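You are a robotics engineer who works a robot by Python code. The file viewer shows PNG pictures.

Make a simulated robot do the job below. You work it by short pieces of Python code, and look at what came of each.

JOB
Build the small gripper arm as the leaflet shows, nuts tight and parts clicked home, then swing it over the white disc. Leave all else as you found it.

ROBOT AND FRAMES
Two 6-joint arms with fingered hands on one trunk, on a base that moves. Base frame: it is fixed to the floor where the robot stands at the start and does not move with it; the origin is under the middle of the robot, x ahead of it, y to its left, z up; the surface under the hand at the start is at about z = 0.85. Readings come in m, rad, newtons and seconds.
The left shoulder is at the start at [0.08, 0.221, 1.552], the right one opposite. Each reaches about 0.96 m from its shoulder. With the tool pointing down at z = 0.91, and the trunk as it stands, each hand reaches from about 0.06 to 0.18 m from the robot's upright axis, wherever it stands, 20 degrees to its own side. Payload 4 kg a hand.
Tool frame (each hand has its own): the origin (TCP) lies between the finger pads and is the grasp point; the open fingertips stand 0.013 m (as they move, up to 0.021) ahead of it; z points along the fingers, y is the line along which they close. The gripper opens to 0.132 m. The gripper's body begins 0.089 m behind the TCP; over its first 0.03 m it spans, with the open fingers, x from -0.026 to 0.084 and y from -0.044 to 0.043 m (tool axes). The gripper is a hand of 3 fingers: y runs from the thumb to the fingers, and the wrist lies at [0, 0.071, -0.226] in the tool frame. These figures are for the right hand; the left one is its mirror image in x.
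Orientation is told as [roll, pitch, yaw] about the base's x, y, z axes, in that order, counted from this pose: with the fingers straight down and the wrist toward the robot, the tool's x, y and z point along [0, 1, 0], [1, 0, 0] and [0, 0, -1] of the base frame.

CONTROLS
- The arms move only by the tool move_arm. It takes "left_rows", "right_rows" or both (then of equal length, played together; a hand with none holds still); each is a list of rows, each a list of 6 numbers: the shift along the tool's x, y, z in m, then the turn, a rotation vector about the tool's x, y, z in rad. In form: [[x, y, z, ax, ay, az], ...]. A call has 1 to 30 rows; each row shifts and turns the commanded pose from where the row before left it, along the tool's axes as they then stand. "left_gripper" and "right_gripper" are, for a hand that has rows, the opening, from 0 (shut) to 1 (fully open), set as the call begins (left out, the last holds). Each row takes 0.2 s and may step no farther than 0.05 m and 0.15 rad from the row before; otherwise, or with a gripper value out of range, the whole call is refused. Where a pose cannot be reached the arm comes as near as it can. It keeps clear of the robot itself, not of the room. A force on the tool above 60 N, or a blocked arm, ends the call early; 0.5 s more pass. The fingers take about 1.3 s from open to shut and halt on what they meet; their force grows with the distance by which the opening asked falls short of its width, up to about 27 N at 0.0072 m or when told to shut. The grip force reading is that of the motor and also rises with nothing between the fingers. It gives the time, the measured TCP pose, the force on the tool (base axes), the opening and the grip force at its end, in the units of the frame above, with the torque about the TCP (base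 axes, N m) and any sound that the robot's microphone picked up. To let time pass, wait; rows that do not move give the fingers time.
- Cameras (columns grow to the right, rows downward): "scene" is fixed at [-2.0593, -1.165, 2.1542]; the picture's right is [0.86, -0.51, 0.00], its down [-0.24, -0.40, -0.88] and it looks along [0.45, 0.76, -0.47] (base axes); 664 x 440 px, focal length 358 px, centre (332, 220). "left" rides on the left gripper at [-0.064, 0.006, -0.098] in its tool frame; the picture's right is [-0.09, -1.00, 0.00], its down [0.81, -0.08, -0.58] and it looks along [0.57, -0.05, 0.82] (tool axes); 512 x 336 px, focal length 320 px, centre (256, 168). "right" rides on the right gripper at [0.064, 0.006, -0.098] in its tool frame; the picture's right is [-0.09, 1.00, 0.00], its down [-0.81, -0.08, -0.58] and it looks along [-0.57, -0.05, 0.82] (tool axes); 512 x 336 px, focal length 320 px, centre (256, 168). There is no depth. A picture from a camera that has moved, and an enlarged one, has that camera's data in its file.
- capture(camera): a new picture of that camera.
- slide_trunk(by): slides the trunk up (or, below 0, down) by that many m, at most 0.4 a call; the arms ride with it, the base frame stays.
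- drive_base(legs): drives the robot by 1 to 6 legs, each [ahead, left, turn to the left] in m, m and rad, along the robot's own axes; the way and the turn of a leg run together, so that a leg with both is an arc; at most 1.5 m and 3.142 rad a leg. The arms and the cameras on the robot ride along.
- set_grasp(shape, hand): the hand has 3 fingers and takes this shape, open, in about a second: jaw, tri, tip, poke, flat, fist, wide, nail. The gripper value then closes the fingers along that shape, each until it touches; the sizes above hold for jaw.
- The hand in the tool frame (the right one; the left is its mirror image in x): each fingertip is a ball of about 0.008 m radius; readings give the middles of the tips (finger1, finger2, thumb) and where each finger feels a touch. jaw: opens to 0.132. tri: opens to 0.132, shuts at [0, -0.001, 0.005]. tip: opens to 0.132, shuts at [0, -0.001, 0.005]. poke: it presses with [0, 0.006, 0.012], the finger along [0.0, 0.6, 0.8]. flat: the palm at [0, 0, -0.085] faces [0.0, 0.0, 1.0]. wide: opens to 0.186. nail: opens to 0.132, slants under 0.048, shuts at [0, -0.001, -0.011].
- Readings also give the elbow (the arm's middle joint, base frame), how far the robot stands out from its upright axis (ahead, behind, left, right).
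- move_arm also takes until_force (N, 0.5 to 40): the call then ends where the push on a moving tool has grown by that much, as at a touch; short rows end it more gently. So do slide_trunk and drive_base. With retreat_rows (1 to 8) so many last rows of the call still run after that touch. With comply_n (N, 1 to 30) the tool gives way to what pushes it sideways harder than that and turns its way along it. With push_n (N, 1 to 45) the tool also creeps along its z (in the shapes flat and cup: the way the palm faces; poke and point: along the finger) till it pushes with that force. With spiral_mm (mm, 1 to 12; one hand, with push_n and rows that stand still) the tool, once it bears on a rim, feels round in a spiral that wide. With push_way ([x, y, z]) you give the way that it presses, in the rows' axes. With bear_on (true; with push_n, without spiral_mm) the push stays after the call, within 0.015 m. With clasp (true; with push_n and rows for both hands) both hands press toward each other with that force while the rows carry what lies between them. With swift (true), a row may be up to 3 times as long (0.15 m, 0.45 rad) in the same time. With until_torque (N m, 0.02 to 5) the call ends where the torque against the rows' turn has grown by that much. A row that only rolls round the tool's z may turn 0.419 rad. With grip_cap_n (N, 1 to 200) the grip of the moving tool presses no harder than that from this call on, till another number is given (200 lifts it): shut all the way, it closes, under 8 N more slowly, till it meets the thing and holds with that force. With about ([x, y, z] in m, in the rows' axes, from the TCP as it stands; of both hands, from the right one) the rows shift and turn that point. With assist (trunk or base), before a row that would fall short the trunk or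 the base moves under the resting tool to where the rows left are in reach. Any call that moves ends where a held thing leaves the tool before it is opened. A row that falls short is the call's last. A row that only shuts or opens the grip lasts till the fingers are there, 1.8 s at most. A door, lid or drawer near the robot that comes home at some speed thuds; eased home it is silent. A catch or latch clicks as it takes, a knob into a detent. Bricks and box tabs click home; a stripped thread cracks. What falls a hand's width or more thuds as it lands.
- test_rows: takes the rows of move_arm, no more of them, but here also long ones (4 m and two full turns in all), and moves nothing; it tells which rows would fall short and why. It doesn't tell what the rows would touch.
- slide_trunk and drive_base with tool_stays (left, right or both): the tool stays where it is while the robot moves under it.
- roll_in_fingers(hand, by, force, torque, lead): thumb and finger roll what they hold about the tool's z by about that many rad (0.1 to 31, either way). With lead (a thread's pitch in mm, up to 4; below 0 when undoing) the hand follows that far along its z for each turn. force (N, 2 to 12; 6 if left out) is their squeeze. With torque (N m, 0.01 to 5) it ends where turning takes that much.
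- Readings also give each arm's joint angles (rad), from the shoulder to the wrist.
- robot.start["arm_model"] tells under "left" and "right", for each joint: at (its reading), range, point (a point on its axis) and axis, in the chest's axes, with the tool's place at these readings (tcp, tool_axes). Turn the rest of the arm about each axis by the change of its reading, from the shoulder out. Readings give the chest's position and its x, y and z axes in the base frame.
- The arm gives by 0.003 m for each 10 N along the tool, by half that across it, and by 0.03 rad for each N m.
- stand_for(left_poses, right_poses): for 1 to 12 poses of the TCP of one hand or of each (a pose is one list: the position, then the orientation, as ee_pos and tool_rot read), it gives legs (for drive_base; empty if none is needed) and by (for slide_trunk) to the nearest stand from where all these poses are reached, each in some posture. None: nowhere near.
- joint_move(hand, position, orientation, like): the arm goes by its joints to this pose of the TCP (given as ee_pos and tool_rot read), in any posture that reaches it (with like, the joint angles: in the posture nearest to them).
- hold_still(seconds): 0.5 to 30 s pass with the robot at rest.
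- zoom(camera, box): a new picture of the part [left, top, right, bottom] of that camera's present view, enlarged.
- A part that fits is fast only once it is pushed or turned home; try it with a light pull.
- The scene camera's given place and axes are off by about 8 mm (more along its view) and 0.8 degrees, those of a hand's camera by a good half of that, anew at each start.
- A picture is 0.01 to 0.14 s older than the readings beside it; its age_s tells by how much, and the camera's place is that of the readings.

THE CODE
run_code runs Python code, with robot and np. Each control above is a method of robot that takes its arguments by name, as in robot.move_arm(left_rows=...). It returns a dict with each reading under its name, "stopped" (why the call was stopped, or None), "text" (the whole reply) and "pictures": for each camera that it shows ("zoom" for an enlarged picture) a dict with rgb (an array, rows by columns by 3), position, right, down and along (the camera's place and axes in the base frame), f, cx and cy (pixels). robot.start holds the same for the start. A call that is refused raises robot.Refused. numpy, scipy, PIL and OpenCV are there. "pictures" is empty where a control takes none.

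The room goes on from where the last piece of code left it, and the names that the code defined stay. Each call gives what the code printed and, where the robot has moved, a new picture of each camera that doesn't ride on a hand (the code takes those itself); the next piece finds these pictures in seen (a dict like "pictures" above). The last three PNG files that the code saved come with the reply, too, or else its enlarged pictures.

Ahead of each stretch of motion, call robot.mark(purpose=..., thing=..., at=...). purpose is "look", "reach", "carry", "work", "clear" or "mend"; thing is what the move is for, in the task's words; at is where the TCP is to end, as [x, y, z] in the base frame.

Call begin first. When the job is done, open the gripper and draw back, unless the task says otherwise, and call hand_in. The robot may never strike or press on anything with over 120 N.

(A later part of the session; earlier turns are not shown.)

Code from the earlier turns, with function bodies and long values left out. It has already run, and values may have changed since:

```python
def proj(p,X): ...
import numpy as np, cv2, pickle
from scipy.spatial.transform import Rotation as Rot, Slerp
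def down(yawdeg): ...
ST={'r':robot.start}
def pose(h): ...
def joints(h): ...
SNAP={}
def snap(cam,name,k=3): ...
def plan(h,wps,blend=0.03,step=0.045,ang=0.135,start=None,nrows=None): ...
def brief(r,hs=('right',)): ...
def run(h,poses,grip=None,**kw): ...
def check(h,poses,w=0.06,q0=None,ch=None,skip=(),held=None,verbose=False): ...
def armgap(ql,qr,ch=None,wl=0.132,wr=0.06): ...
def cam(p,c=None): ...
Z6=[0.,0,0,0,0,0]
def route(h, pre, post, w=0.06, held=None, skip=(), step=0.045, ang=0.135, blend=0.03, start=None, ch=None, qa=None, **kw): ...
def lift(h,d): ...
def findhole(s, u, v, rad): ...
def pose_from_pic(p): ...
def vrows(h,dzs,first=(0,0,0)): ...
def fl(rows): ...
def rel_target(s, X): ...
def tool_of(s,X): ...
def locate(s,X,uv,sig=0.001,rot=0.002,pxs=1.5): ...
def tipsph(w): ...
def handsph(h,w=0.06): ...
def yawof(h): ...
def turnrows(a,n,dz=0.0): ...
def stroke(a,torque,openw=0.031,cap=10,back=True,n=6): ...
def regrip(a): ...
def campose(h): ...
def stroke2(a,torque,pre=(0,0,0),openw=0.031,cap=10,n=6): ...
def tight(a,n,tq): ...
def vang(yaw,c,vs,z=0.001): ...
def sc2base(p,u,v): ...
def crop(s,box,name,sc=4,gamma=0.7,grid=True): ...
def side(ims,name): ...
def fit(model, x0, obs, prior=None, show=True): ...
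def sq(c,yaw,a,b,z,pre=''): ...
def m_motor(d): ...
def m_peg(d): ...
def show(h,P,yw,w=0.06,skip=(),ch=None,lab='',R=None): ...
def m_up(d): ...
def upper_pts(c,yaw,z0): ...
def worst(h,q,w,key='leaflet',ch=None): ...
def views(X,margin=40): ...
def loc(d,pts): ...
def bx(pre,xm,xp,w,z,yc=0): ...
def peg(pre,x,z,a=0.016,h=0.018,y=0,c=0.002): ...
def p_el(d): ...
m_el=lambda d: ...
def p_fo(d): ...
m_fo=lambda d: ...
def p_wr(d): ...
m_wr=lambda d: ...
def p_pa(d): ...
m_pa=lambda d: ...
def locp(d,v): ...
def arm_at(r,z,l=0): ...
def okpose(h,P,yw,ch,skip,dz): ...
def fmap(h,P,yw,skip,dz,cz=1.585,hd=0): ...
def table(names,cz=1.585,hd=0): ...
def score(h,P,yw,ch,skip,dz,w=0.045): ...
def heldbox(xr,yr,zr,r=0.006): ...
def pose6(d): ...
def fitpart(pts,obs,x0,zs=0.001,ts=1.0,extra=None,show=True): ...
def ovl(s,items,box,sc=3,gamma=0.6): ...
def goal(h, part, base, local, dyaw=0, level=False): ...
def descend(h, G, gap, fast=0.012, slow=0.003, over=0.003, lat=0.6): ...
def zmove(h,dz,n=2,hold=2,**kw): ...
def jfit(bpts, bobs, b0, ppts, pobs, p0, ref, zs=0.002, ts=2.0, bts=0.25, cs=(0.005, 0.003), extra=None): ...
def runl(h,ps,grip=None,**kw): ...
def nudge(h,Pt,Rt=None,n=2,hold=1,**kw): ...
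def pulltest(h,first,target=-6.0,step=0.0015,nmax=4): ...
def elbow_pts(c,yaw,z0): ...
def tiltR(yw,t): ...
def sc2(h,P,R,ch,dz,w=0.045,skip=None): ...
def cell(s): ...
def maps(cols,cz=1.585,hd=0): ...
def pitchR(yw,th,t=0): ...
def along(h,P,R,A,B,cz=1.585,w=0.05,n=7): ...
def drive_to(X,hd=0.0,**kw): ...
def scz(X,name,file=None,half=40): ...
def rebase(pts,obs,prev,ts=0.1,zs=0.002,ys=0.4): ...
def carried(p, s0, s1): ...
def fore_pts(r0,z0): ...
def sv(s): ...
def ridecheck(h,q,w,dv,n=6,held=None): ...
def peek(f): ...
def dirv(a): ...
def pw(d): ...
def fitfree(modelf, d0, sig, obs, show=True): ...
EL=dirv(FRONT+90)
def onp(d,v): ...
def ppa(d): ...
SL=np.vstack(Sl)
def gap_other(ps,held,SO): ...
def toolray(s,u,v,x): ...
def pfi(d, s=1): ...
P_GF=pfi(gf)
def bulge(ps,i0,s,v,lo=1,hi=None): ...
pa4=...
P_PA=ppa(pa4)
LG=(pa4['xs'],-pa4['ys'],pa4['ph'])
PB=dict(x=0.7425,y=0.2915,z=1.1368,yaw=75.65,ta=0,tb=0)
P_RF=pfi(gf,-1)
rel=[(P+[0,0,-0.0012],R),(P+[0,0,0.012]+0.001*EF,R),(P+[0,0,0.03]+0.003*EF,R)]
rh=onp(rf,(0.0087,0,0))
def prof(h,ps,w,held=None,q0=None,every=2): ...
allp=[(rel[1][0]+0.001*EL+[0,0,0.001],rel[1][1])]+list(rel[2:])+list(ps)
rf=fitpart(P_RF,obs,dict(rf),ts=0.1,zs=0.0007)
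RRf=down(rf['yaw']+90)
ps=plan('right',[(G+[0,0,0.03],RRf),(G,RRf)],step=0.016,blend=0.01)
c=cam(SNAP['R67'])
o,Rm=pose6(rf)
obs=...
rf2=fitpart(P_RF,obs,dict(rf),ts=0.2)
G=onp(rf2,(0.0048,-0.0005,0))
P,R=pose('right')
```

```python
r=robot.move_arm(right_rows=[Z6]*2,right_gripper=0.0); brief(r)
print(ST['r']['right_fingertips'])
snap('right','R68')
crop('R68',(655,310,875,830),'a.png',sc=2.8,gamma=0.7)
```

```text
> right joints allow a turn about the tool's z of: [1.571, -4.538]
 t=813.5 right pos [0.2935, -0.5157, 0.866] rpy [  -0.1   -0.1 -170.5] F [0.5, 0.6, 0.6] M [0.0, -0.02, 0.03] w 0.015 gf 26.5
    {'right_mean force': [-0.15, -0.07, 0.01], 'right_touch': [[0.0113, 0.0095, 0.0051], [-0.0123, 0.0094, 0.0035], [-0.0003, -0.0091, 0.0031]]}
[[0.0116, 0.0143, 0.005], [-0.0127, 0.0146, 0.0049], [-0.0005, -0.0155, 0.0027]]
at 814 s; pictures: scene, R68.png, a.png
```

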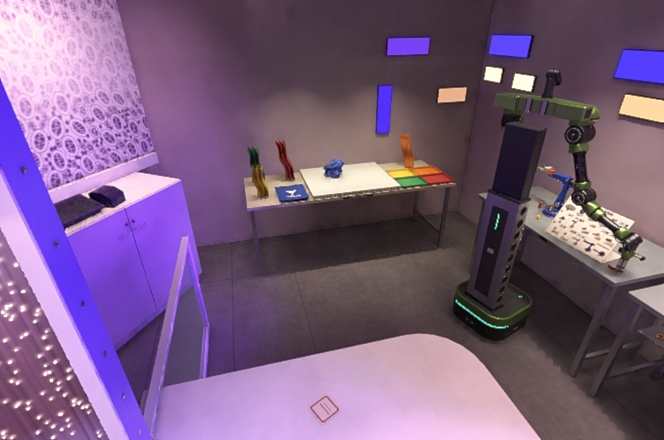

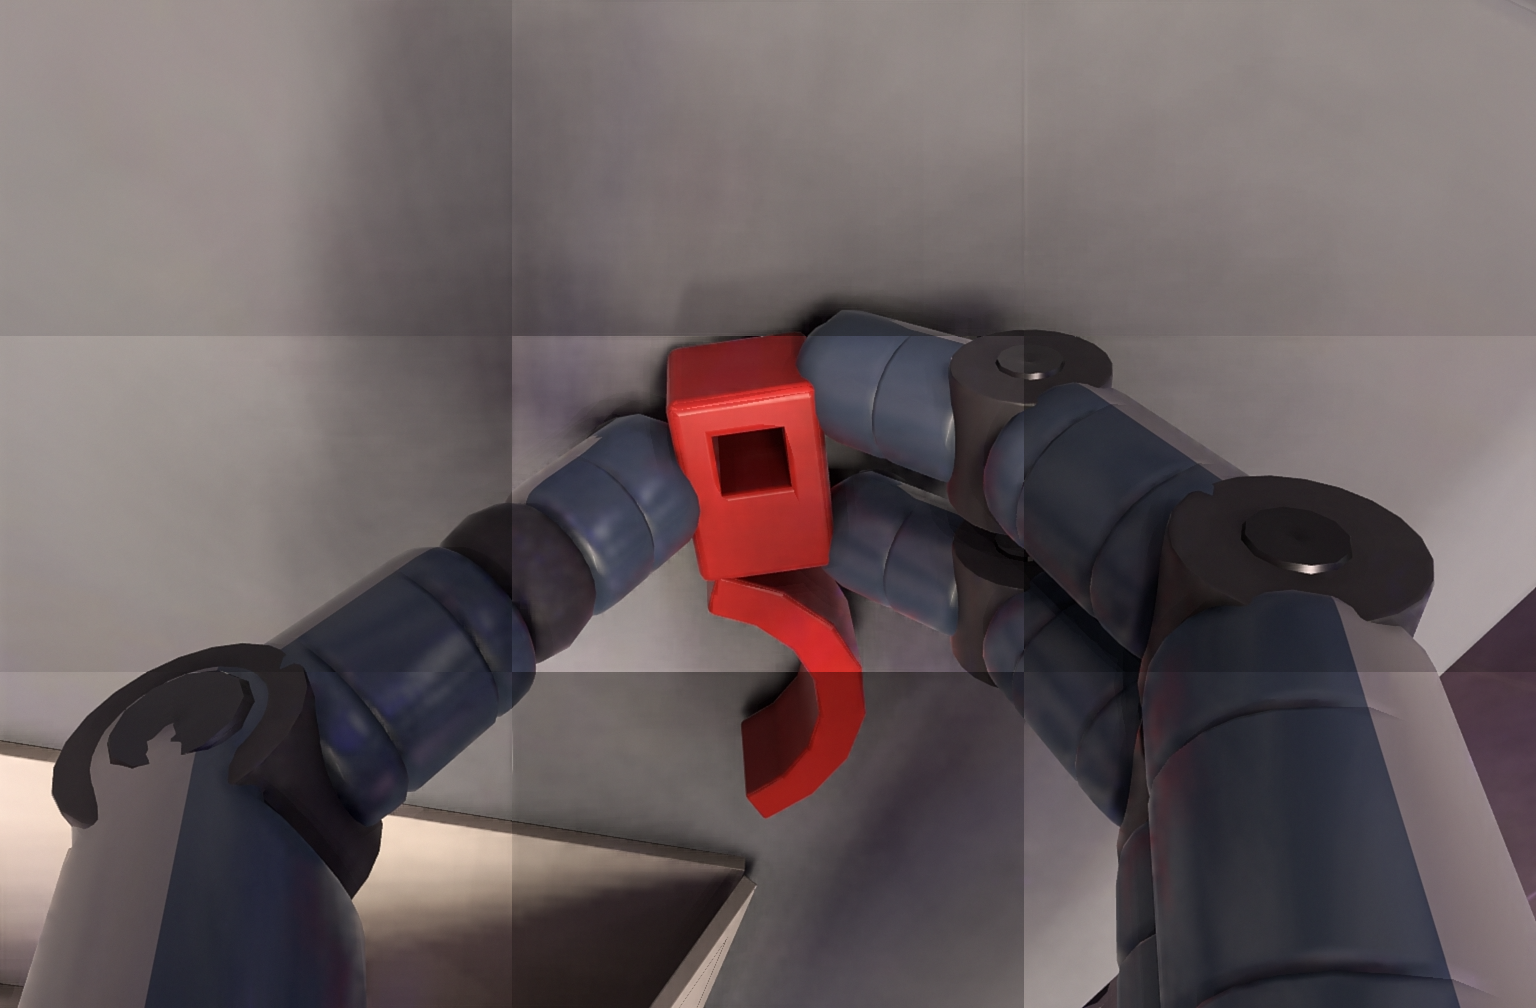

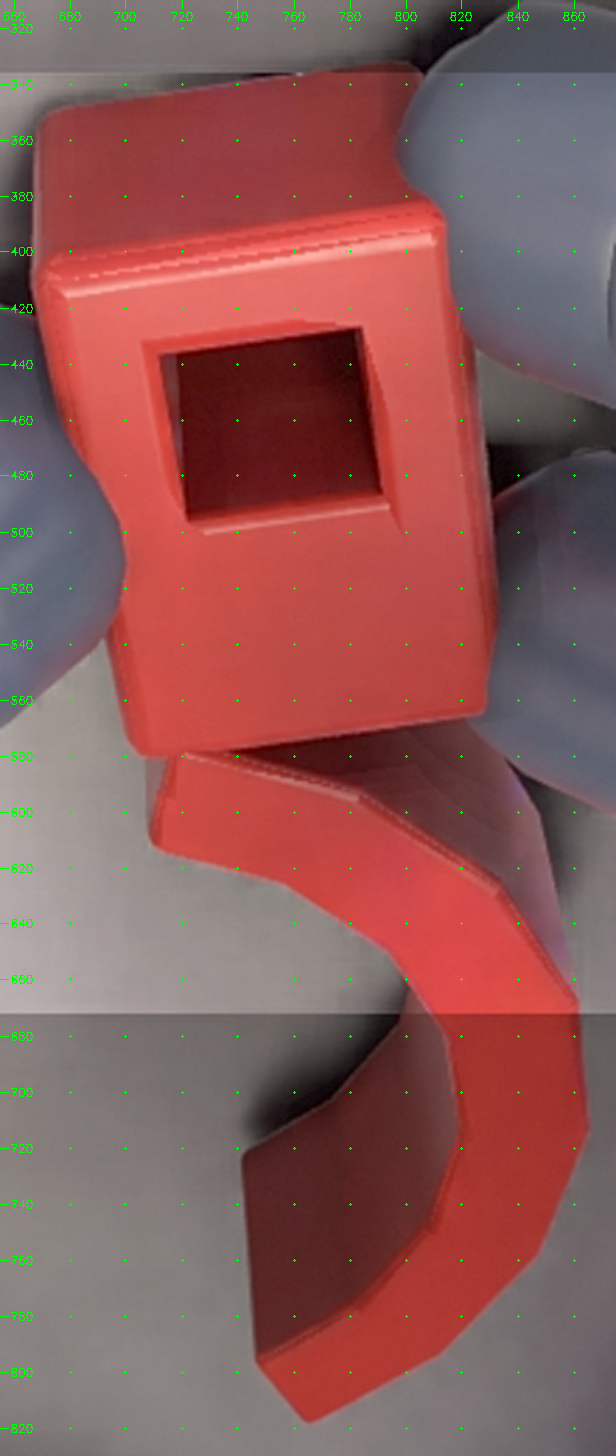

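```python
pobsR=[('R68',k,u,v) for k,u,v in [('tmm',665,409),('tmp',815,389),('tpp',832,564),('tpm',703,581),('bmm',668,350),('bmp',806,332),('hmm',712.5,436.5),('hmp',784,427),('hpp',791.5,486),('hpm',722.5,495.5),('ti',746.5,796),('to',765.5,818.5),('ri',708.5,613),('tib',741.5,722)]]
rf3=fitpart(P_RF,pobsR,dict(rf2),ts=6)
LR=(pa4['xs'],pa4['ys'],pa4['ph']+0.0018)
G,RG=goal('right',rf3,PB,LR,level=True); print(G,RG)
held=heldbox((-0.063,0.014),(-0.012,0.012),(0.001,0.017))
P,R=pose('right')
pre=[(P+[0,0,0.02],R),(P+[0.003,-0.003,0.05],R)]
post=[(G+[0,0,0.052]-0.06*EL,RG),(G+[0,0,0.046],RG)]
ps=route('right',pre,post,w=0.016,held=held,ang=0.147,step=0.047,cl=0.07)
print(len(ps),'max tilt',max(np.degrees(np.arccos(-p[1][2,2])) for p in ps))
q=prof('right',ps,0.016,held=held)
q=check('right',ps,w=0.016,held=held)
print([np.round(p[0],2).tolist() for p in ps[::4]])
print(gap_other(list(ps)+[(G,RG)],held,SL), armgap(joints('left'),q))
```

```text
{'ta': '1.10(0.21)', 'tb': '-3.72(0.39)', 'x': '0.2967(0.0001)', 'y': '-0.5194(0.0003)', 'z': '0.8507(0.0004)', 'yaw': '100.93(0.10)'}
  res [1.8 2.7 3.6 2.1 1.3 1.9 1.3 1.4 1.1 0.6 0.8 0.8 1.7 0.9]
[0.734  0.3295 1.16  ] [[-0.272  -0.9599 -0.0676]
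 [-0.9623  0.2719  0.0116]
 [ 0.0072  0.0682 -0.9976]]
43 max tilt 5.993687250119863
0:0.039leaf 2:0.060leaf 4:0.077leaf 6:0.061leaf 8:0.059leaf 10:0.072leaf 12:0.094leaf 14:0.107leaf 16:0.092wall 18:0.074wall 20:0.066wall 22:0.065wall 24:0.071wall 26:0.086wall 28:0.064smot 30:0.053smot 32:0.039elbo 34:0.034elbo 36:0.032fore 38:0.009palm 40:0.019palm 42:0.020palm
right: 43 rows, ikerr 0.0000, margin 0.13 @17, clear 0.009 palm2 @39, dq 0.14
[[0.3, -0.52, 0.89], [0.4, -0.55, 0.92], [0.51, -0.53, 0.94], [0.6, -0.48, 0.95], [0.69, -0.41, 0.95], [0.75, -0.32, 0.96], [0.79, -0.22, 0.97], [0.81, -0.11, 1.0], [0.82, 0.02, 1.05], [0.81, 0.15, 1.11], [0.79, 0.31, 1.2]]
0.0326924058041987 0.05364983288553271
at 814 s; pictures: none, as the robot has not moved
```

```python
ps2=bulge(ps,38,2.3,(0.013,-0.002,0.014),hi=42)
ps3=plan('right',[(P+[0,0,0.012],R)]+ps2,blend=0.004,step=0.047,ang=0.147)
q=prof('right',ps3,0.016,held=held); q=check('right',ps3,w=0.016,held=held)
robot.mark(purpose='carry',thing='red finger',at=[float(v) for v in G])
r=runl('right',ps3)
snap('right','R69')
c=cam(SNAP['R69']); o,Rm=pose6(PB)
for k in ['tpp','tpm','spp','lbmm','lbmp','lsmm','lsmp','lspp','lspm']: print(k,np.round(proj(c,o+Rm@np.array(P_PA[k])),0),end='; ')
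```

```text
0:0.039leaf 2:0.061leaf 4:0.076leaf 6:0.060leaf 8:0.059leaf 10:0.073leaf 12:0.095leaf 14:0.108leaf 16:0.091wall 18:0.073wall 20:0.066wall 22:0.066wall 24:0.072wall 26:0.087wall 28:0.062smot 30:0.053smot 32:0.038elbo 34:0.035elbo 36:0.044fore 38:0.024palm 40:0.024palm 42:0.020palm
right: 43 rows, ikerr 0.0000, margin 0.13 @17, clear 0.020 palm2 @42, dq 0.14
  > right joints allow a turn about the tool's z of: [0.524, -1.745]
 t=820.1 right pos [0.8144, -0.0705, 1.0152] rpy [-2.3 -2.9 71.8] F [-0.3, -0.3, 0.2] M [-0.01, 0.01, -0.01] w 0.0157 gf 26.9
    {'right_touch': [[0.0113, 0.0082, 0.0056], [-0.0117, 0.0089, 0.0042], [0.0005, -0.0086, 0.003]]}
  > right joints allow a turn about the tool's z of: [0.698, -0.698]
 t=824.4 right pos [0.732, 0.3296, 1.2052] rpy [  0.3  -3.8 164.4] F [0.5, 0.4, -0.9] M [0.01, -0.03, -0.01] w 0.0157 gf 26.7
    {'right_touch': [[0.0116, 0.0083, 0.0041], [-0.012, 0.0091, 0.0039], [0.0, -0.009, 0.003]]}
tpp [772. 238.]; tpm [417. 286.]; spp [781. 331.]; lbmm [693. 258.]; lbmp [739. 252.]; lsmm [692. 286.]; lsmp [742. 279.]; lspp [748. 325.]; lspm [700. 332.];
at 824 s; pictures: scene, R69.png
```

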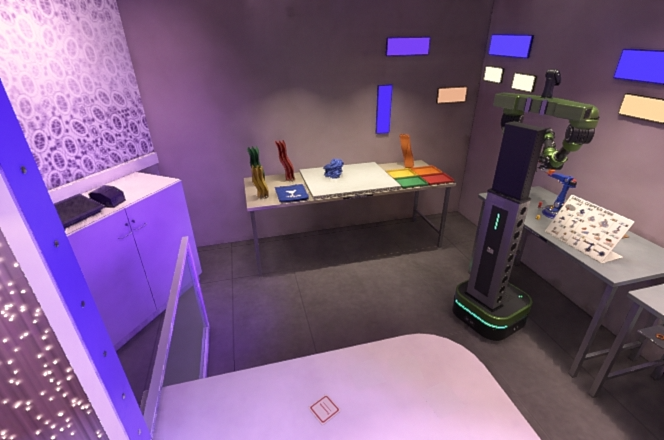

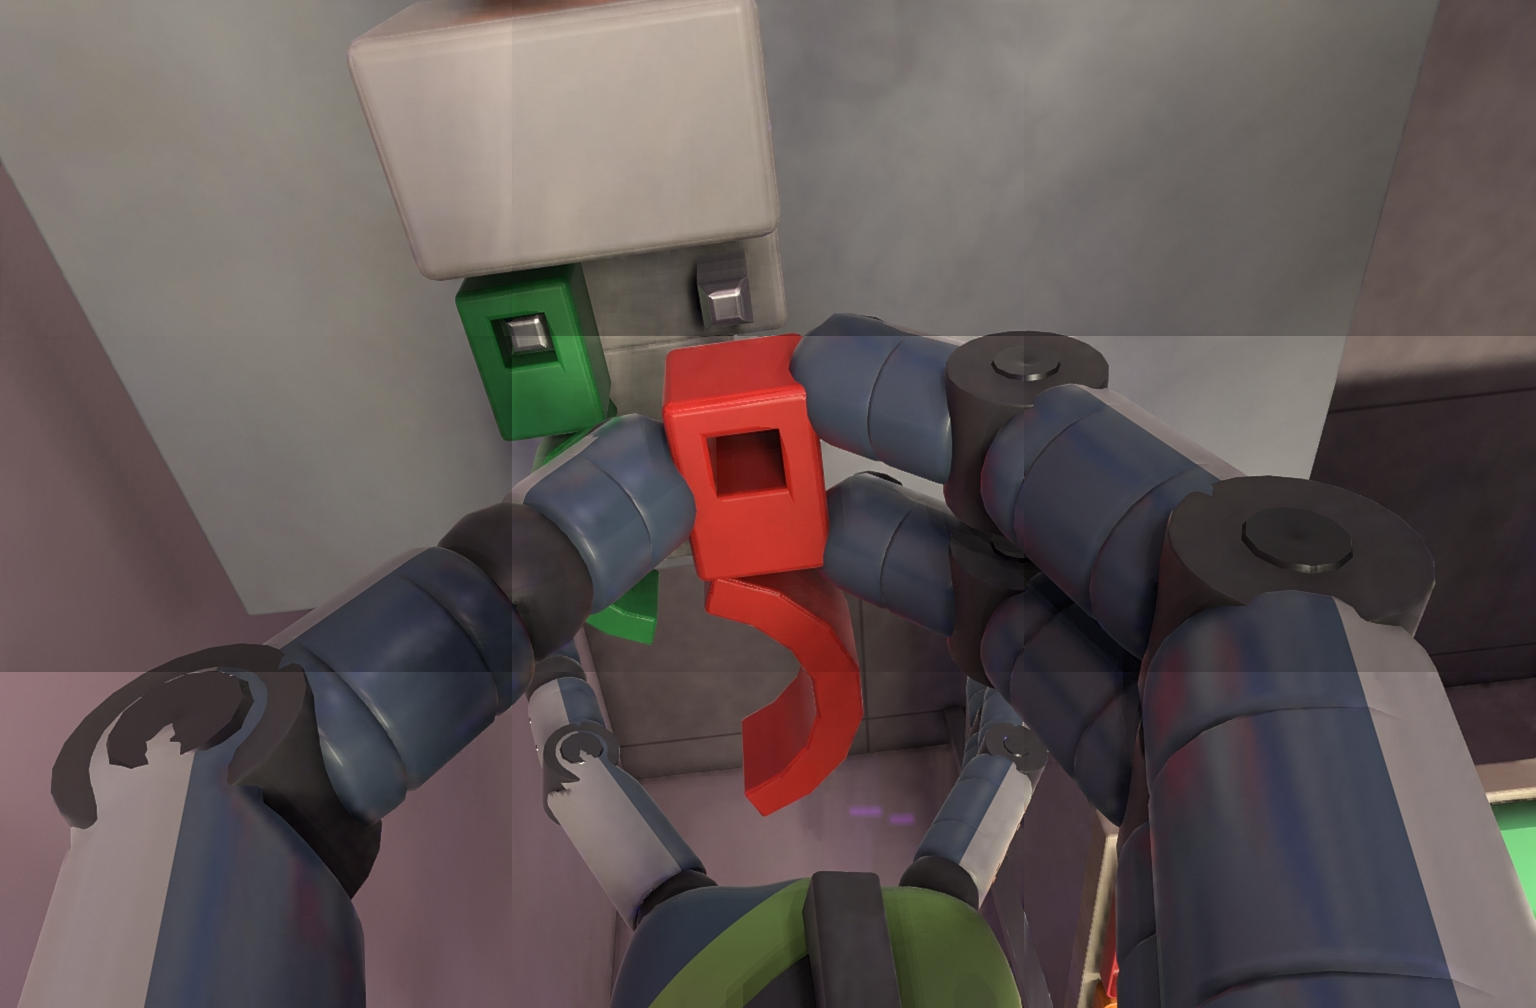

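```python
crop('R69',(400,200,820,460),'a.png',sc=3.5,gamma=0.65)
crop('R69',(650,315,875,830),'b.png',sc=2.8,gamma=0.8)
```

```text
at 824 s; pictures: a.png, b.png
```

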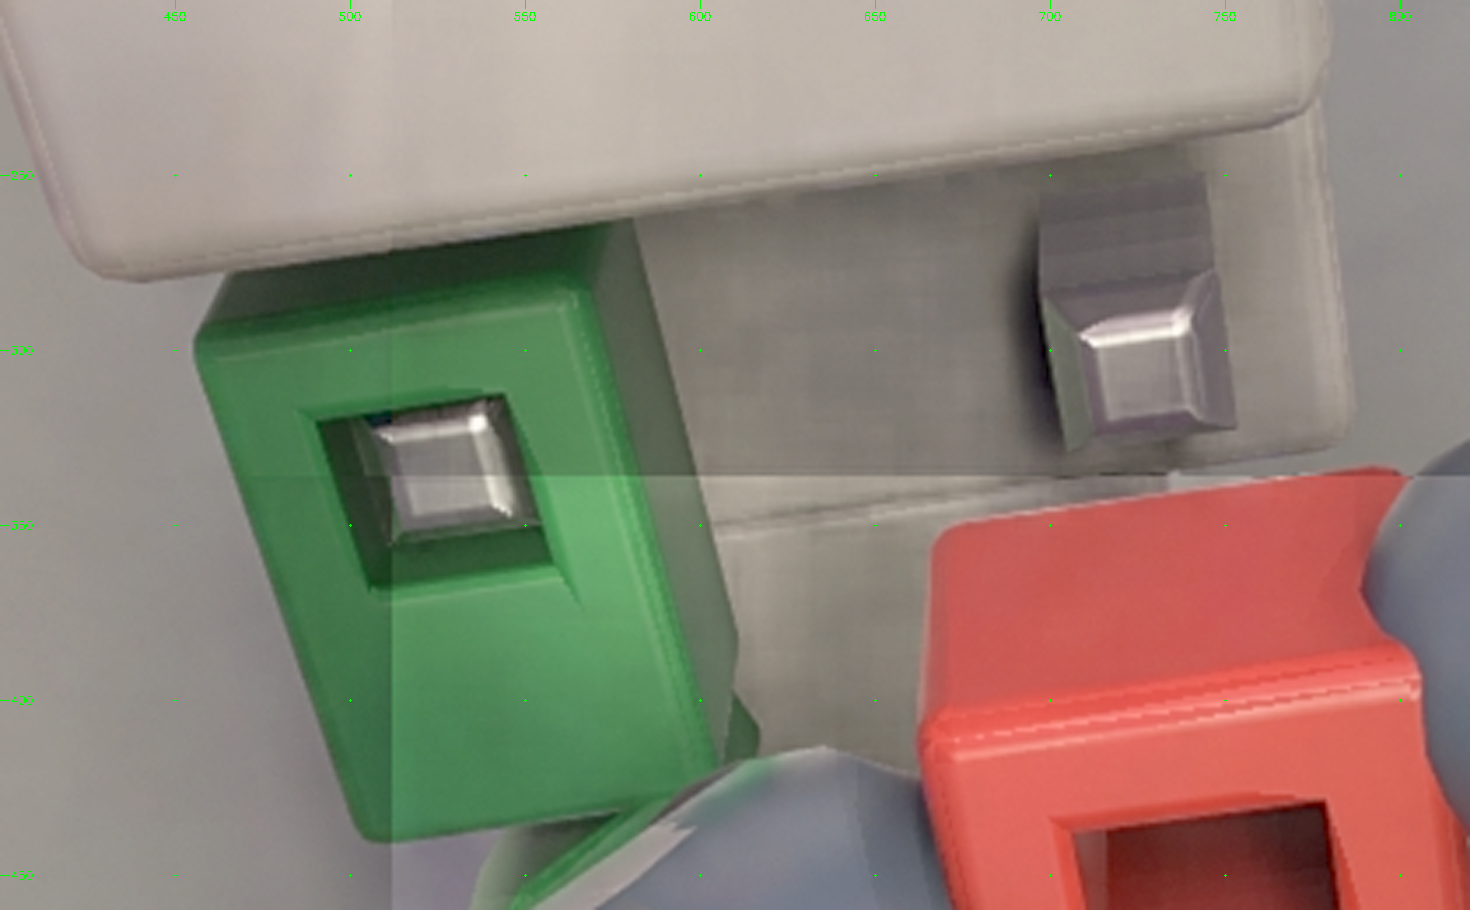

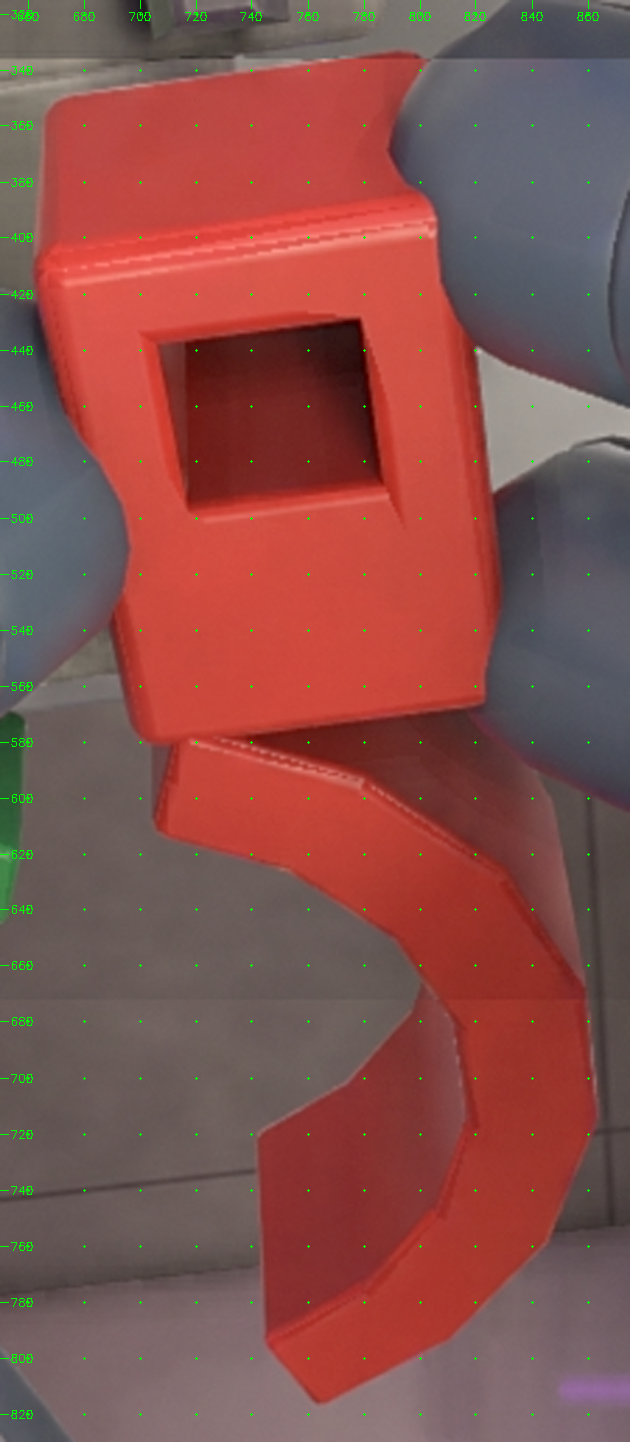

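```python
bobs=[('R69',k,u,v) for k,u,v in [('tpp',780,233),('tpm',423,283),('tmm',345,45),('spp',787,327),('lbmm',697,255),('lbmp',743.5,248.5),('lsmm',697.5,283.5),('lsmp',747,276.5),('lspp',753,322),('lspm',705,328.5),('rspm',509,356),('rspp',556,349.5)]]
gobs=[('R69',k,u,v) for k,u,v in [('tmm',454,296),('tmp',568,280),('tpm',504,442),('hmm',490.5,320.5),('hmp',544.5,313),('hpp',558,361),('hpm',505.5,368.5),('to',651,644),('ti',655,622)]]
g0=onp(PB,LG); res=jfit(P_PA,bobs,PB,P_GF,gobs,dict(x=g0[0],y=g0[1],z=g0[2],yaw=PB['yaw'],ta=0,tb=0),'R69',ts=0.5)
pobs=[('R69',k,u,v) for k,u,v in [('tmm',661,410),('tpm',698,581),('bmm',666,350),('bmp',804,332),('hmm',706.5,438),('hmp',779,429),('hpp',787,487.5),('hpm',717,497),('ti',745,794),('to',764,816.5),('ri',705,612),('tib',741.5,720)]]
res=jfit(P_PA,bobs,PB,P_RF,pobs,carried(rf3,'R68','R69'),'R69',ts=4)
b69,p69=res[:2]
G,RG=goal('right',p69,b69,LR,level=True)
print(G,G-pose('right')[0],Rot.from_matrix(RG@pose('right')[1].T).as_rotvec(degrees=True))
o,Rm=pose6(p69); P,R=pose('right')
print('tips in part frame',[np.round(Rm.T@(P+R@np.array(t)-o),4) for t in ST['r']['right_fingertips']])
```

```text
base {'x': 0.7414, 'y': 0.2912, 'z': 1.137, 'yaw': 75.2742, 'ta': 0.013, 'tb': -0.5107} [0.6 2.  2.3 2.3 0.5 0.8 1.  0.8 0.6 0.3 1.4 2.1]
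part {'x': 0.7642, 'y': 0.3164, 'z': 1.1458, 'yaw': 76.1384, 'ta': 0.2354, 'tb': 0.1034} [0.3 2.  1.6 0.9 0.7 0.6 1.1 1.  2. ]
part in base frame [ 0.0302 -0.0157  0.0085] +- [0.0004 0.0004 0.0009] cam corr [] {}
base {'x': 0.7414, 'y': 0.2912, 'z': 1.137, 'yaw': 75.2742, 'ta': 0.013, 'tb': -0.5107} [0.6 2.  2.3 2.3 0.5 0.8 1.  0.8 0.6 0.3 1.4 2.1]
part {'x': 0.7314, 'y': 0.3244, 'z': 1.1906, 'yaw': 76.181, 'ta': -0.3729, 'tb': 1.2235} [0.9 3.  0.5 1.3 0.4 0.6 0.7 0.7 0.7 0.7 0.5 0.7]
part in base frame [0.0297 0.0176 0.0537] +- [0.0002 0.0003 0.0005] cam corr [] {}
[0.7336 0.3299 1.1594] [ 0.0016  0.0003 -0.0458] [ 0.3633 -1.2265 -0.9068]
tips in part frame [array([-0.0063,  0.0146,  0.0091]), array([0.0182, 0.0154, 0.0105]), array([ 0.0051, -0.0144,  0.0112])]
at 824 s; pictures: none, as the robot has not moved
```

```python
LR=(pa4['xs'],pa4['ys'],0.0083)
G,RG=goal('right',p69,b69,LR,level=True,dyaw=0.3)
p1,p2=descend('right',(G,RG),0.018)
r=run('right',p1,until_force=4)
print(G-pose('right')[0])
snap('right','R70')
c=cam(SNAP['R70']); o,Rm=pose6(b69)
for k in ['tpp','tpm','tmm','tmp','lbmm','lbmp','rspm','rspp']: print(k,np.round(proj(c,o+Rm@np.array(P_PA[k])),0),end='; ')
crop('R70',(380,250,850,560),'a.png',sc=3.2,gamma=0.65)
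```

```text
> right joints allow a turn about the tool's z of: [0.873, -0.873]
 t=825.9 right pos [0.7331, 0.3293, 1.1762] rpy [ -0.3  -3.  164. ] F [0.3, -1.5, -0.3] M [0.04, -0.01, 0.0] w 0.0151 gf 26.9
    {'right_touch': [[0.0107, 0.0073, 0.004], [-0.0113, 0.008, 0.0046], [-0.0005, -0.0099, 0.0042]]}
[ 0.0005  0.0006 -0.0163]
tpp [812. 326.]; tpm [380. 383.]; tmm [271. 111.]; tmp [785.  40.]; lbmm [711. 330.]; lbmp [766. 323.]; rspm [491. 450.]; rspp [548. 443.];
at 826 s; pictures: scene, R70.png, a.png
```

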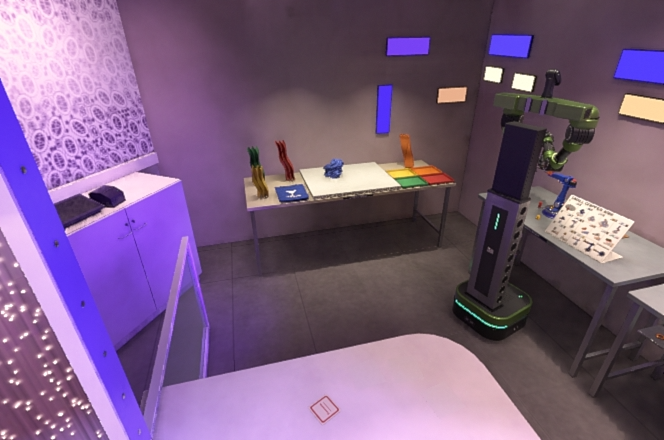

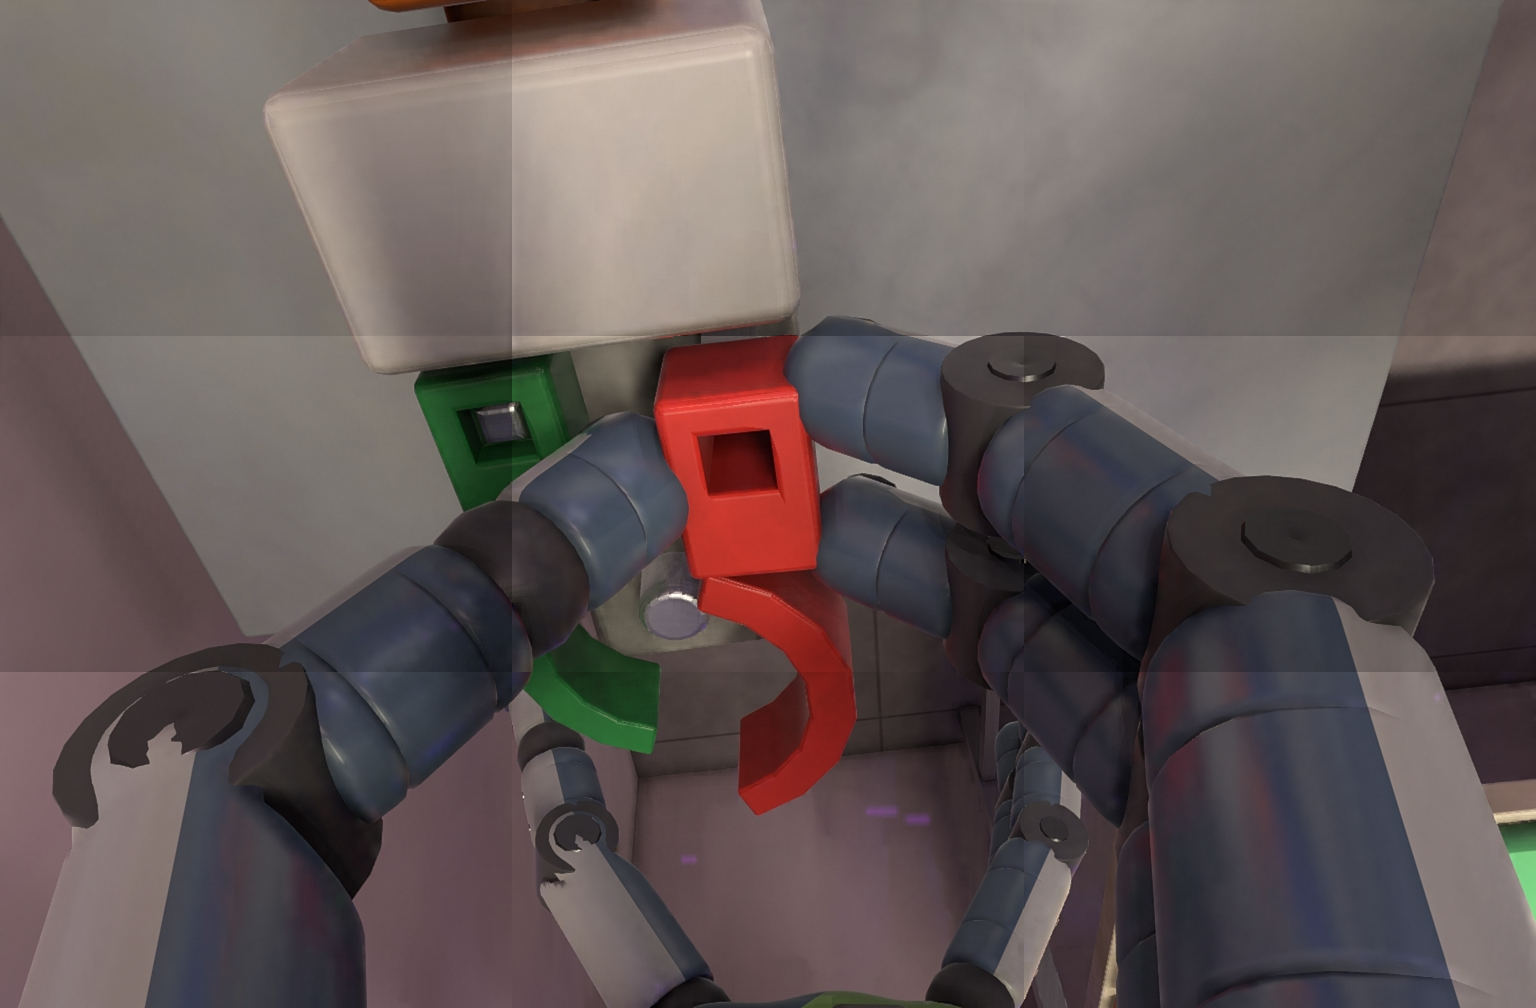

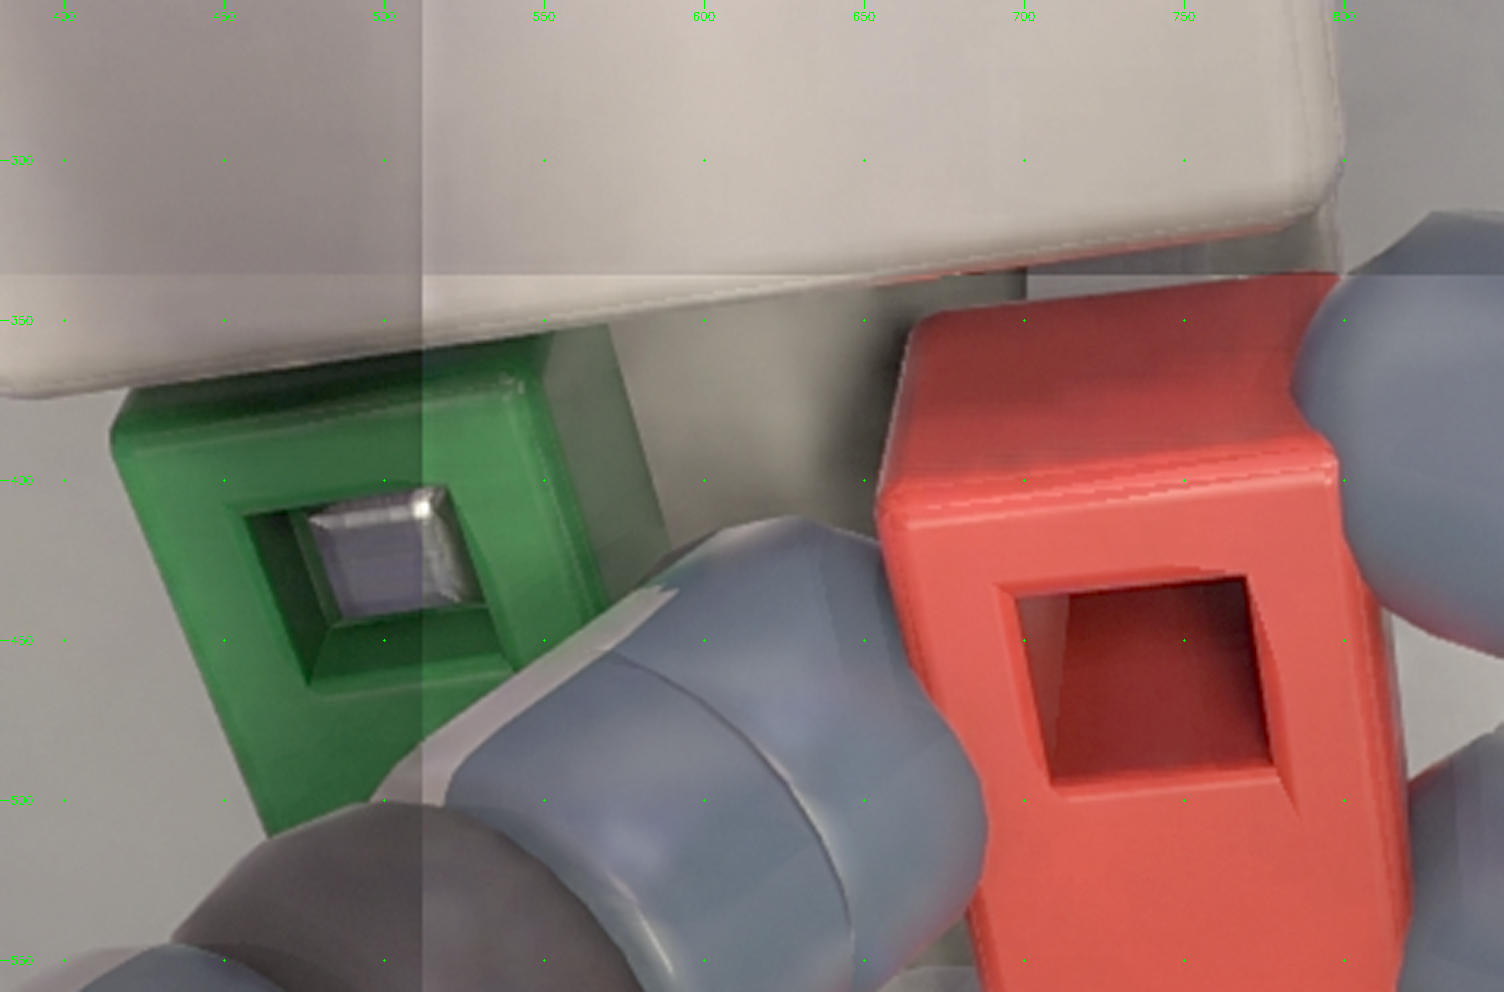

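```python
bobs2=[('R70',k,u,v) for k,u,v in [('tpp',801,318),('tpm',366,378),('tmm',259,105),('tmp',773,34),('rspm',481,446),('rspp',535,438),('lbmm',700,325)]]
pobs2=[('R70',k,u,v) for k,u,v in [('tmm',652,408),('tpm',692,578),('bmm',664,348),('bmp',801,333),('hmm',696.5,436.5),('hmp',769.5,430),('hpp',778,488.5),('hpm',708.5,495.5),('ti',738.5,792),('to',758,815),('ri',698,610),('tib',740,719)]]
res=jfit(P_PA,bobs+bobs2[:-1],b69,P_RF,pobs2,carried(p69,'R69','R70'),'R70',ts=4)
b70,p70=res[:2]
G,RG=goal('right',p70,b70,LR,level=True,dyaw=0.3)
print(G,G-pose('right')[0],Rot.from_matrix(RG@pose('right')[1].T).as_rotvec(degrees=True))
o,Rm=pose6(p70); P,R=pose('right')
print('tips in part frame',[np.round(Rm.T@(P+R@np.array(t)-o),4) for t in ST['r']['right_fingertips']])
c=cam(SNAP['R70']); o,Rm=pose6(b70)
for k in ['lbmm','lbmp','lsmm','lsmp']: print(k,np.round(proj(c,o+Rm@np.array(P_PA[k])),0),end='; ')
```

```text
base {'x': 0.7426, 'y': 0.2902, 'z': 1.1365, 'yaw': 75.0732, 'ta': -0.0908, 'tb': -0.8777} [0.9 1.6 1.8 2.8 0.7 0.8 1.  0.9 0.6 0.3 0.9 1.8 2.4 2.  1.3 1.  0.4 2.2]
part {'x': 0.7332, 'y': 0.3232, 'z': 1.1606, 'yaw': 75.931, 'ta': 1.032, 'tb': 2.9781} [1.  3.3 0.3 1.  1.1 0.7 0.3 0.7 0.3 0.6 0.6 1. ]
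part in base frame [0.0295 0.0172 0.0242] +- [0.0002 0.0003 0.0004] cam corr [[-0.6  1.  -2.3  1.2 -0.8 -0.6]] {}
[0.7336 0.3303 1.1601] [ 0.0005  0.001  -0.0161] [-1.0465 -2.9731 -0.5577]
tips in part frame [array([-0.0062,  0.0148,  0.0118]), array([0.0184, 0.0157, 0.0112]), array([ 0.0044, -0.0142,  0.0124])]
lbmm [701. 326.]; lbmp [755. 319.]; lsmm [701. 365.]; lsmp [760. 357.];
at 826 s; pictures: none, as the robot has not moved
```

```python
P,R=pose('right')
robot.mark(purpose='carry',thing='red finger',at=[float(v) for v in G+[0,0,0.007]])
zt=G[2]+0.0072
ps=[(np.r_[G[:2],P[2]-0.001],RG)]+[(np.r_[G[:2],P[2]-0.001+(zt-P[2]+0.001)*(i+1)/4],RG) for i in range(4)]
r=run('right',ps,until_force=3.5)
print(G-pose('right')[0])
snap('right','R71')
crop('R71',(380,280,850,590),'a.png',sc=3.2,gamma=0.65)
```

```text
STOPPED: stopped in row 5 (right hand): the force on the tool changed by as much as was asked; the commanded pose now lies on the row's line, as far along as the tool got
  > right joints allow a turn about the tool's z of: [0.873, -0.873]
  > stopped in row 5 (right hand): the force on the tool changed by as much as was asked; the commanded pose now lies on the row's line, as far along as the tool got
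 t=827.5 right pos [0.7349, 0.3303, 1.1724] rpy [  0.2   0.1 163.3] F [-2.1, 0.0, 2.5] M [-0.03, 0.04, -0.01] w 0.0154 gf 26.7
    {'right_touch': [[0.0103, 0.0069, 0.0037], [-0.0123, 0.008, 0.0038], [0.0003, -0.0097, 0.0033]]}
[-0.0013 -0.     -0.0123]
at 827 s; pictures: scene, R71.png, a.png
```

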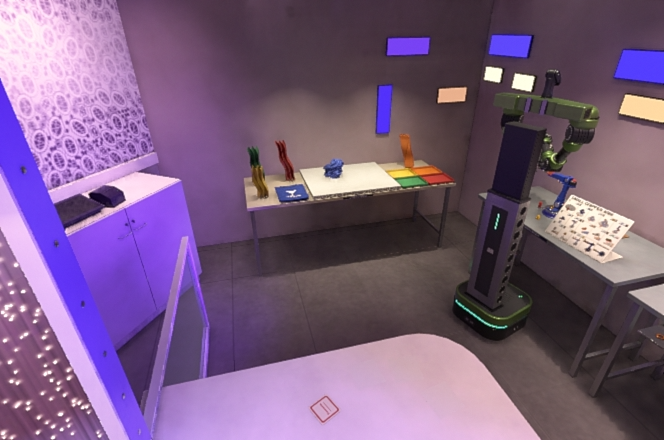

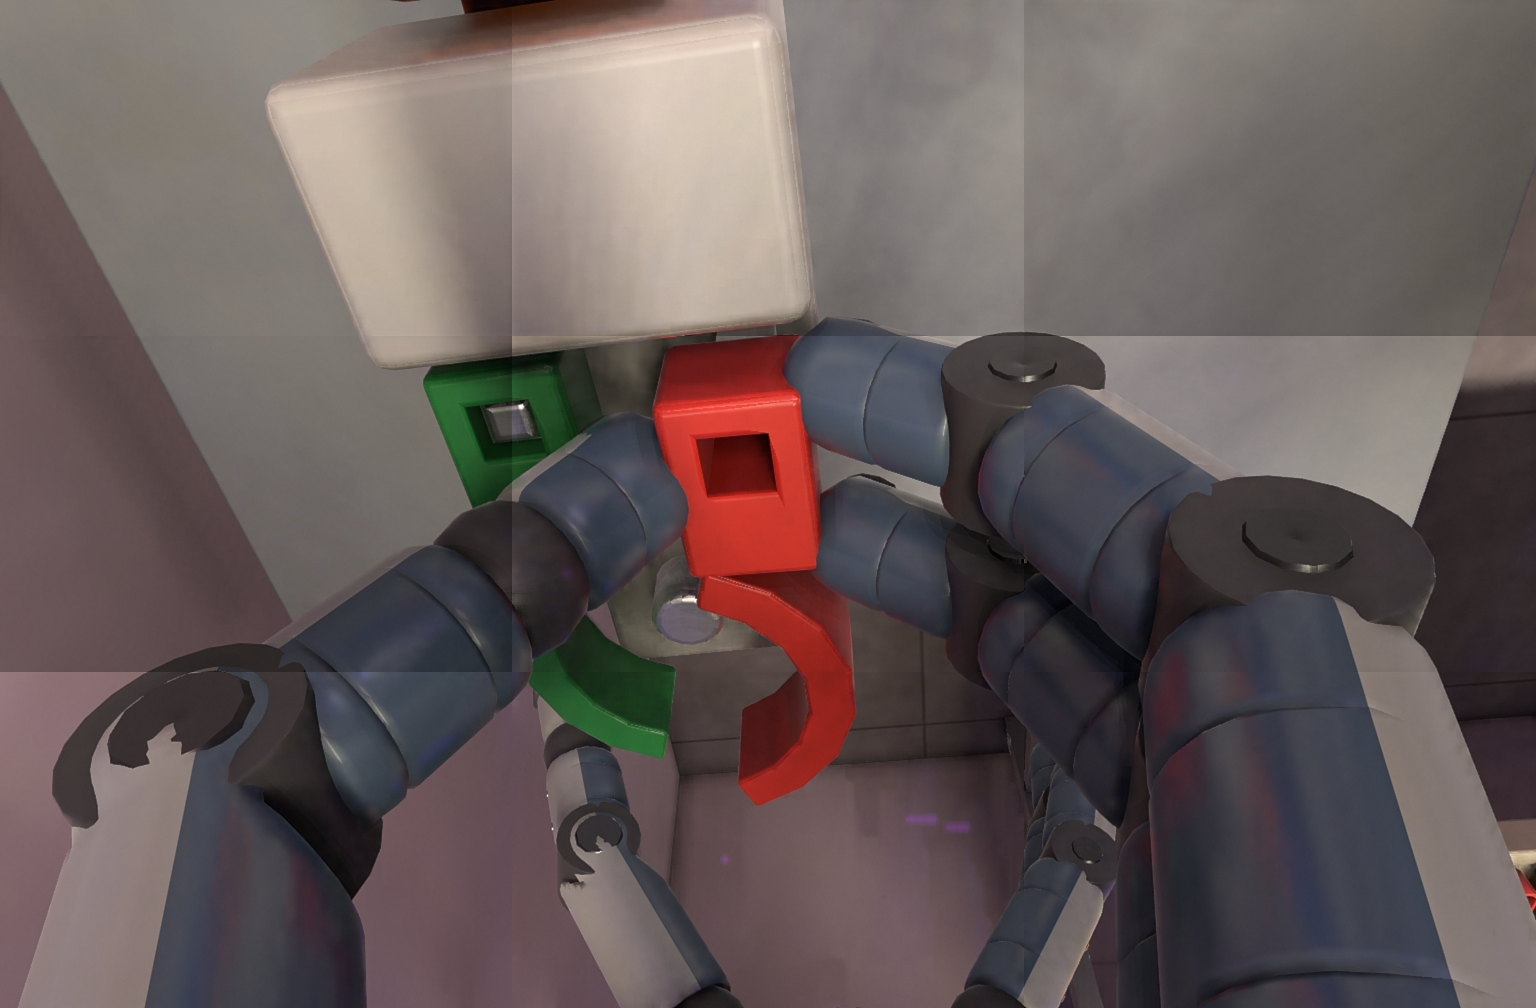

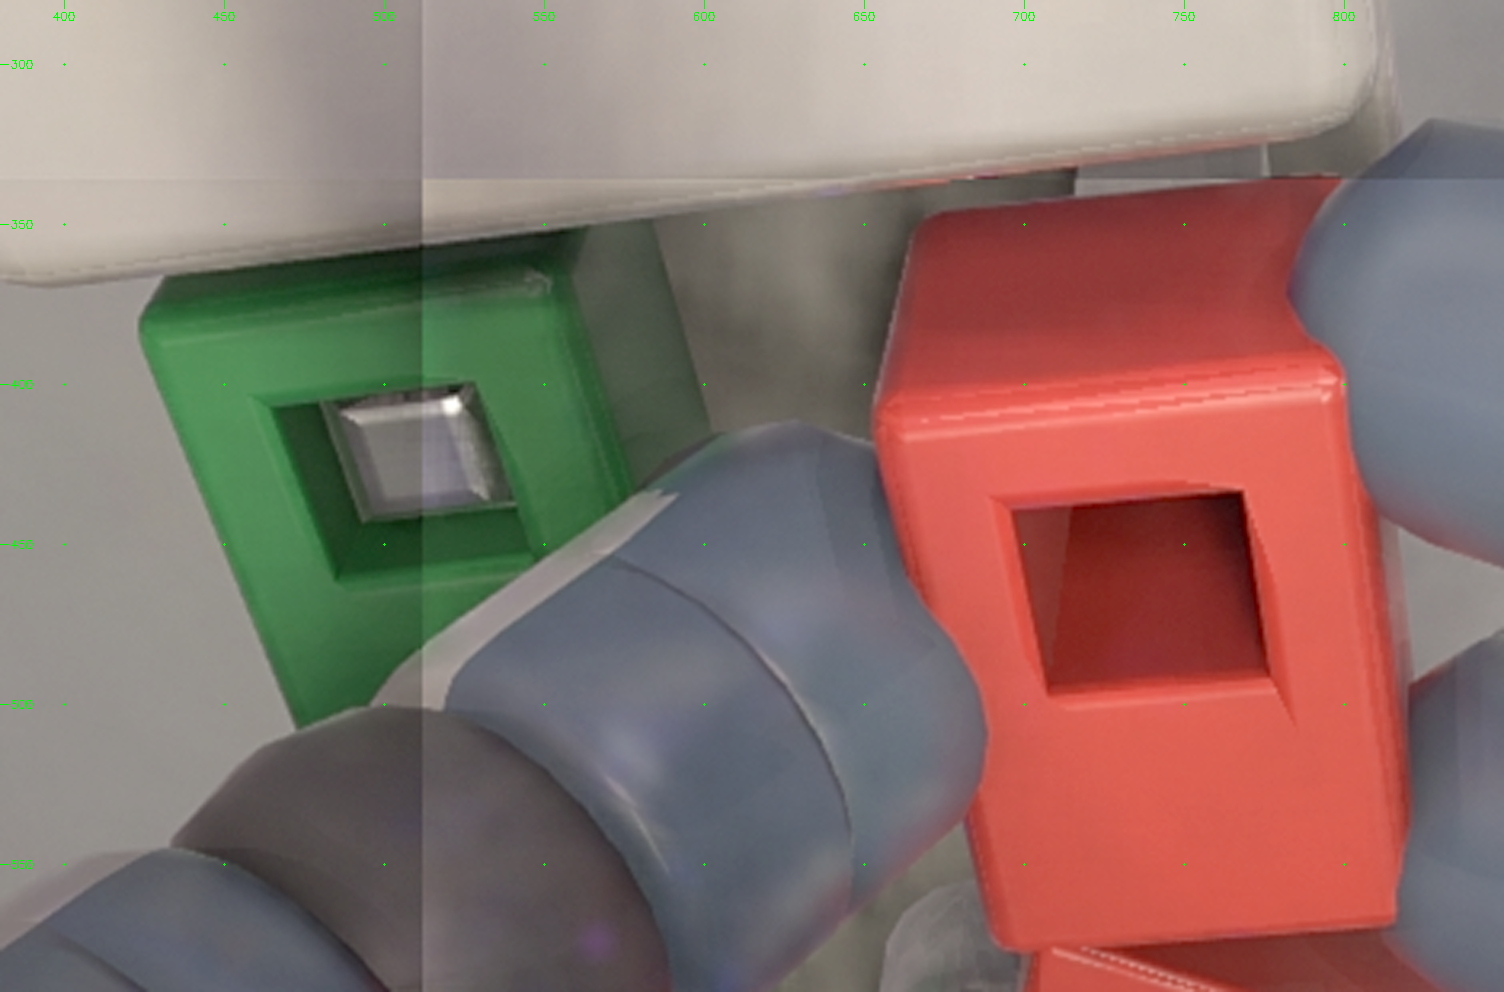

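```python
bobs3=[('R71',k,u,v) for k,u,v in [('tpp',813,320),('tpm',378,372),('tmm',263,96),('tmp',781,20),('rspm',493,443),('rspp',548,436.5)]]
pobs3=[('R71',k,u,v) for k,u,v in [('tmm',651,410),('tpm',692,578),('bmm',665,348),('bmp',803,334),('hmm',696,438.5),('hmp',768.5,433),('hpp',777,491),('hpm',707.5,497),('ti',738,783),('to',757,805),('ri',697,609),('tib',741,709)]]
res=jfit(P_PA,bobs+bobs2[:-1]+bobs3,b70,P_RF,pobs3,carried(p70,'R70','R71'),'R71',ts=4)
b71,p71=res[:2]
G,RG=goal('right',p71,b71,LR,level=True,dyaw=0.3)
print(G,G-pose('right')[0],Rot.from_matrix(RG@pose('right')[1].T).as_rotvec(degrees=True))
c=cam(SNAP['R71']); o,Rm=pose6(b71)
for k in ['lbmm','lbmp','lsmm','lsmp']: print(k,np.round(proj(c,o+Rm@np.array(P_PA[k])),0),end='; ')
```

```text
base {'x': 0.7434, 'y': 0.2917, 'z': 1.1378, 'yaw': 75.0638, 'ta': -0.0731, 'tb': -0.9814} [1.  1.6 1.7 2.9 0.8 0.8 1.  0.9 0.6 0.3 0.8 1.7 1.6 2.1 1.  0.7 0.9 1.7 1.1 2.7 0.8 1.5 0.9 2.3]
part {'x': 0.7361, 'y': 0.3253, 'z': 1.1591, 'yaw': 75.0761, 'ta': -1.4797, 'tb': 1.7867} [0.3 1.9 0.8 1.6 1.4 0.5 0.2 0.8 0.4 0.6 2.1 0.9]
part in base frame [0.0306 0.0154 0.0215] +- [0.0002 0.0003 0.0005] cam corr [[ 0.   0.  -2.3  1.8  0.6  0.7]
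 [ 2.5  4.5  0.5  1.2  1.2  1.5]] {}
[0.7337 0.33   1.1593] [-0.0012 -0.0003 -0.0131] [ 1.4841 -1.783   0.2877]
lbmm [719. 324.]; lbmp [775. 318.]; lsmm [716. 364.]; lsmp [776. 356.];
at 827 s; pictures: none, as the robot has not moved
```

```python
P,R=pose('right')
Rm_=Rot.from_rotvec(0.6*Rot.from_matrix(RG@R.T).as_rotvec()).as_matrix()@R
zt=G[2]+0.0065
xy=P[:2]+np.array([-0.0017,0.0001])
ps=[(np.r_[xy,P[2]+0.0003],Rm_)]+[(np.r_[xy,P[2]+(zt-P[2])*(i+1)/3],Rm_) for i in range(3)]
r=run('right',ps,until_force=4)
print(G-pose('right')[0])
snap('right','R72')
```

```text
> right joints allow a turn about the tool's z of: [0.873, -0.873]
 t=828.6 right pos [0.7333, 0.3303, 1.1667] rpy [ -1.    1.1 163.2] F [-1.7, -1.8, 2.6] M [-0.04, -0.03, 0.05] w 0.0154 gf 26.8
    {'right_touch': [[0.0112, 0.0068, 0.0043], [-0.0121, 0.0081, 0.0033], [0.0006, -0.0106, 0.0041]]}
[ 0.0004 -0.0003 -0.0074]
at 829 s; pictures: scene, R72.png
```

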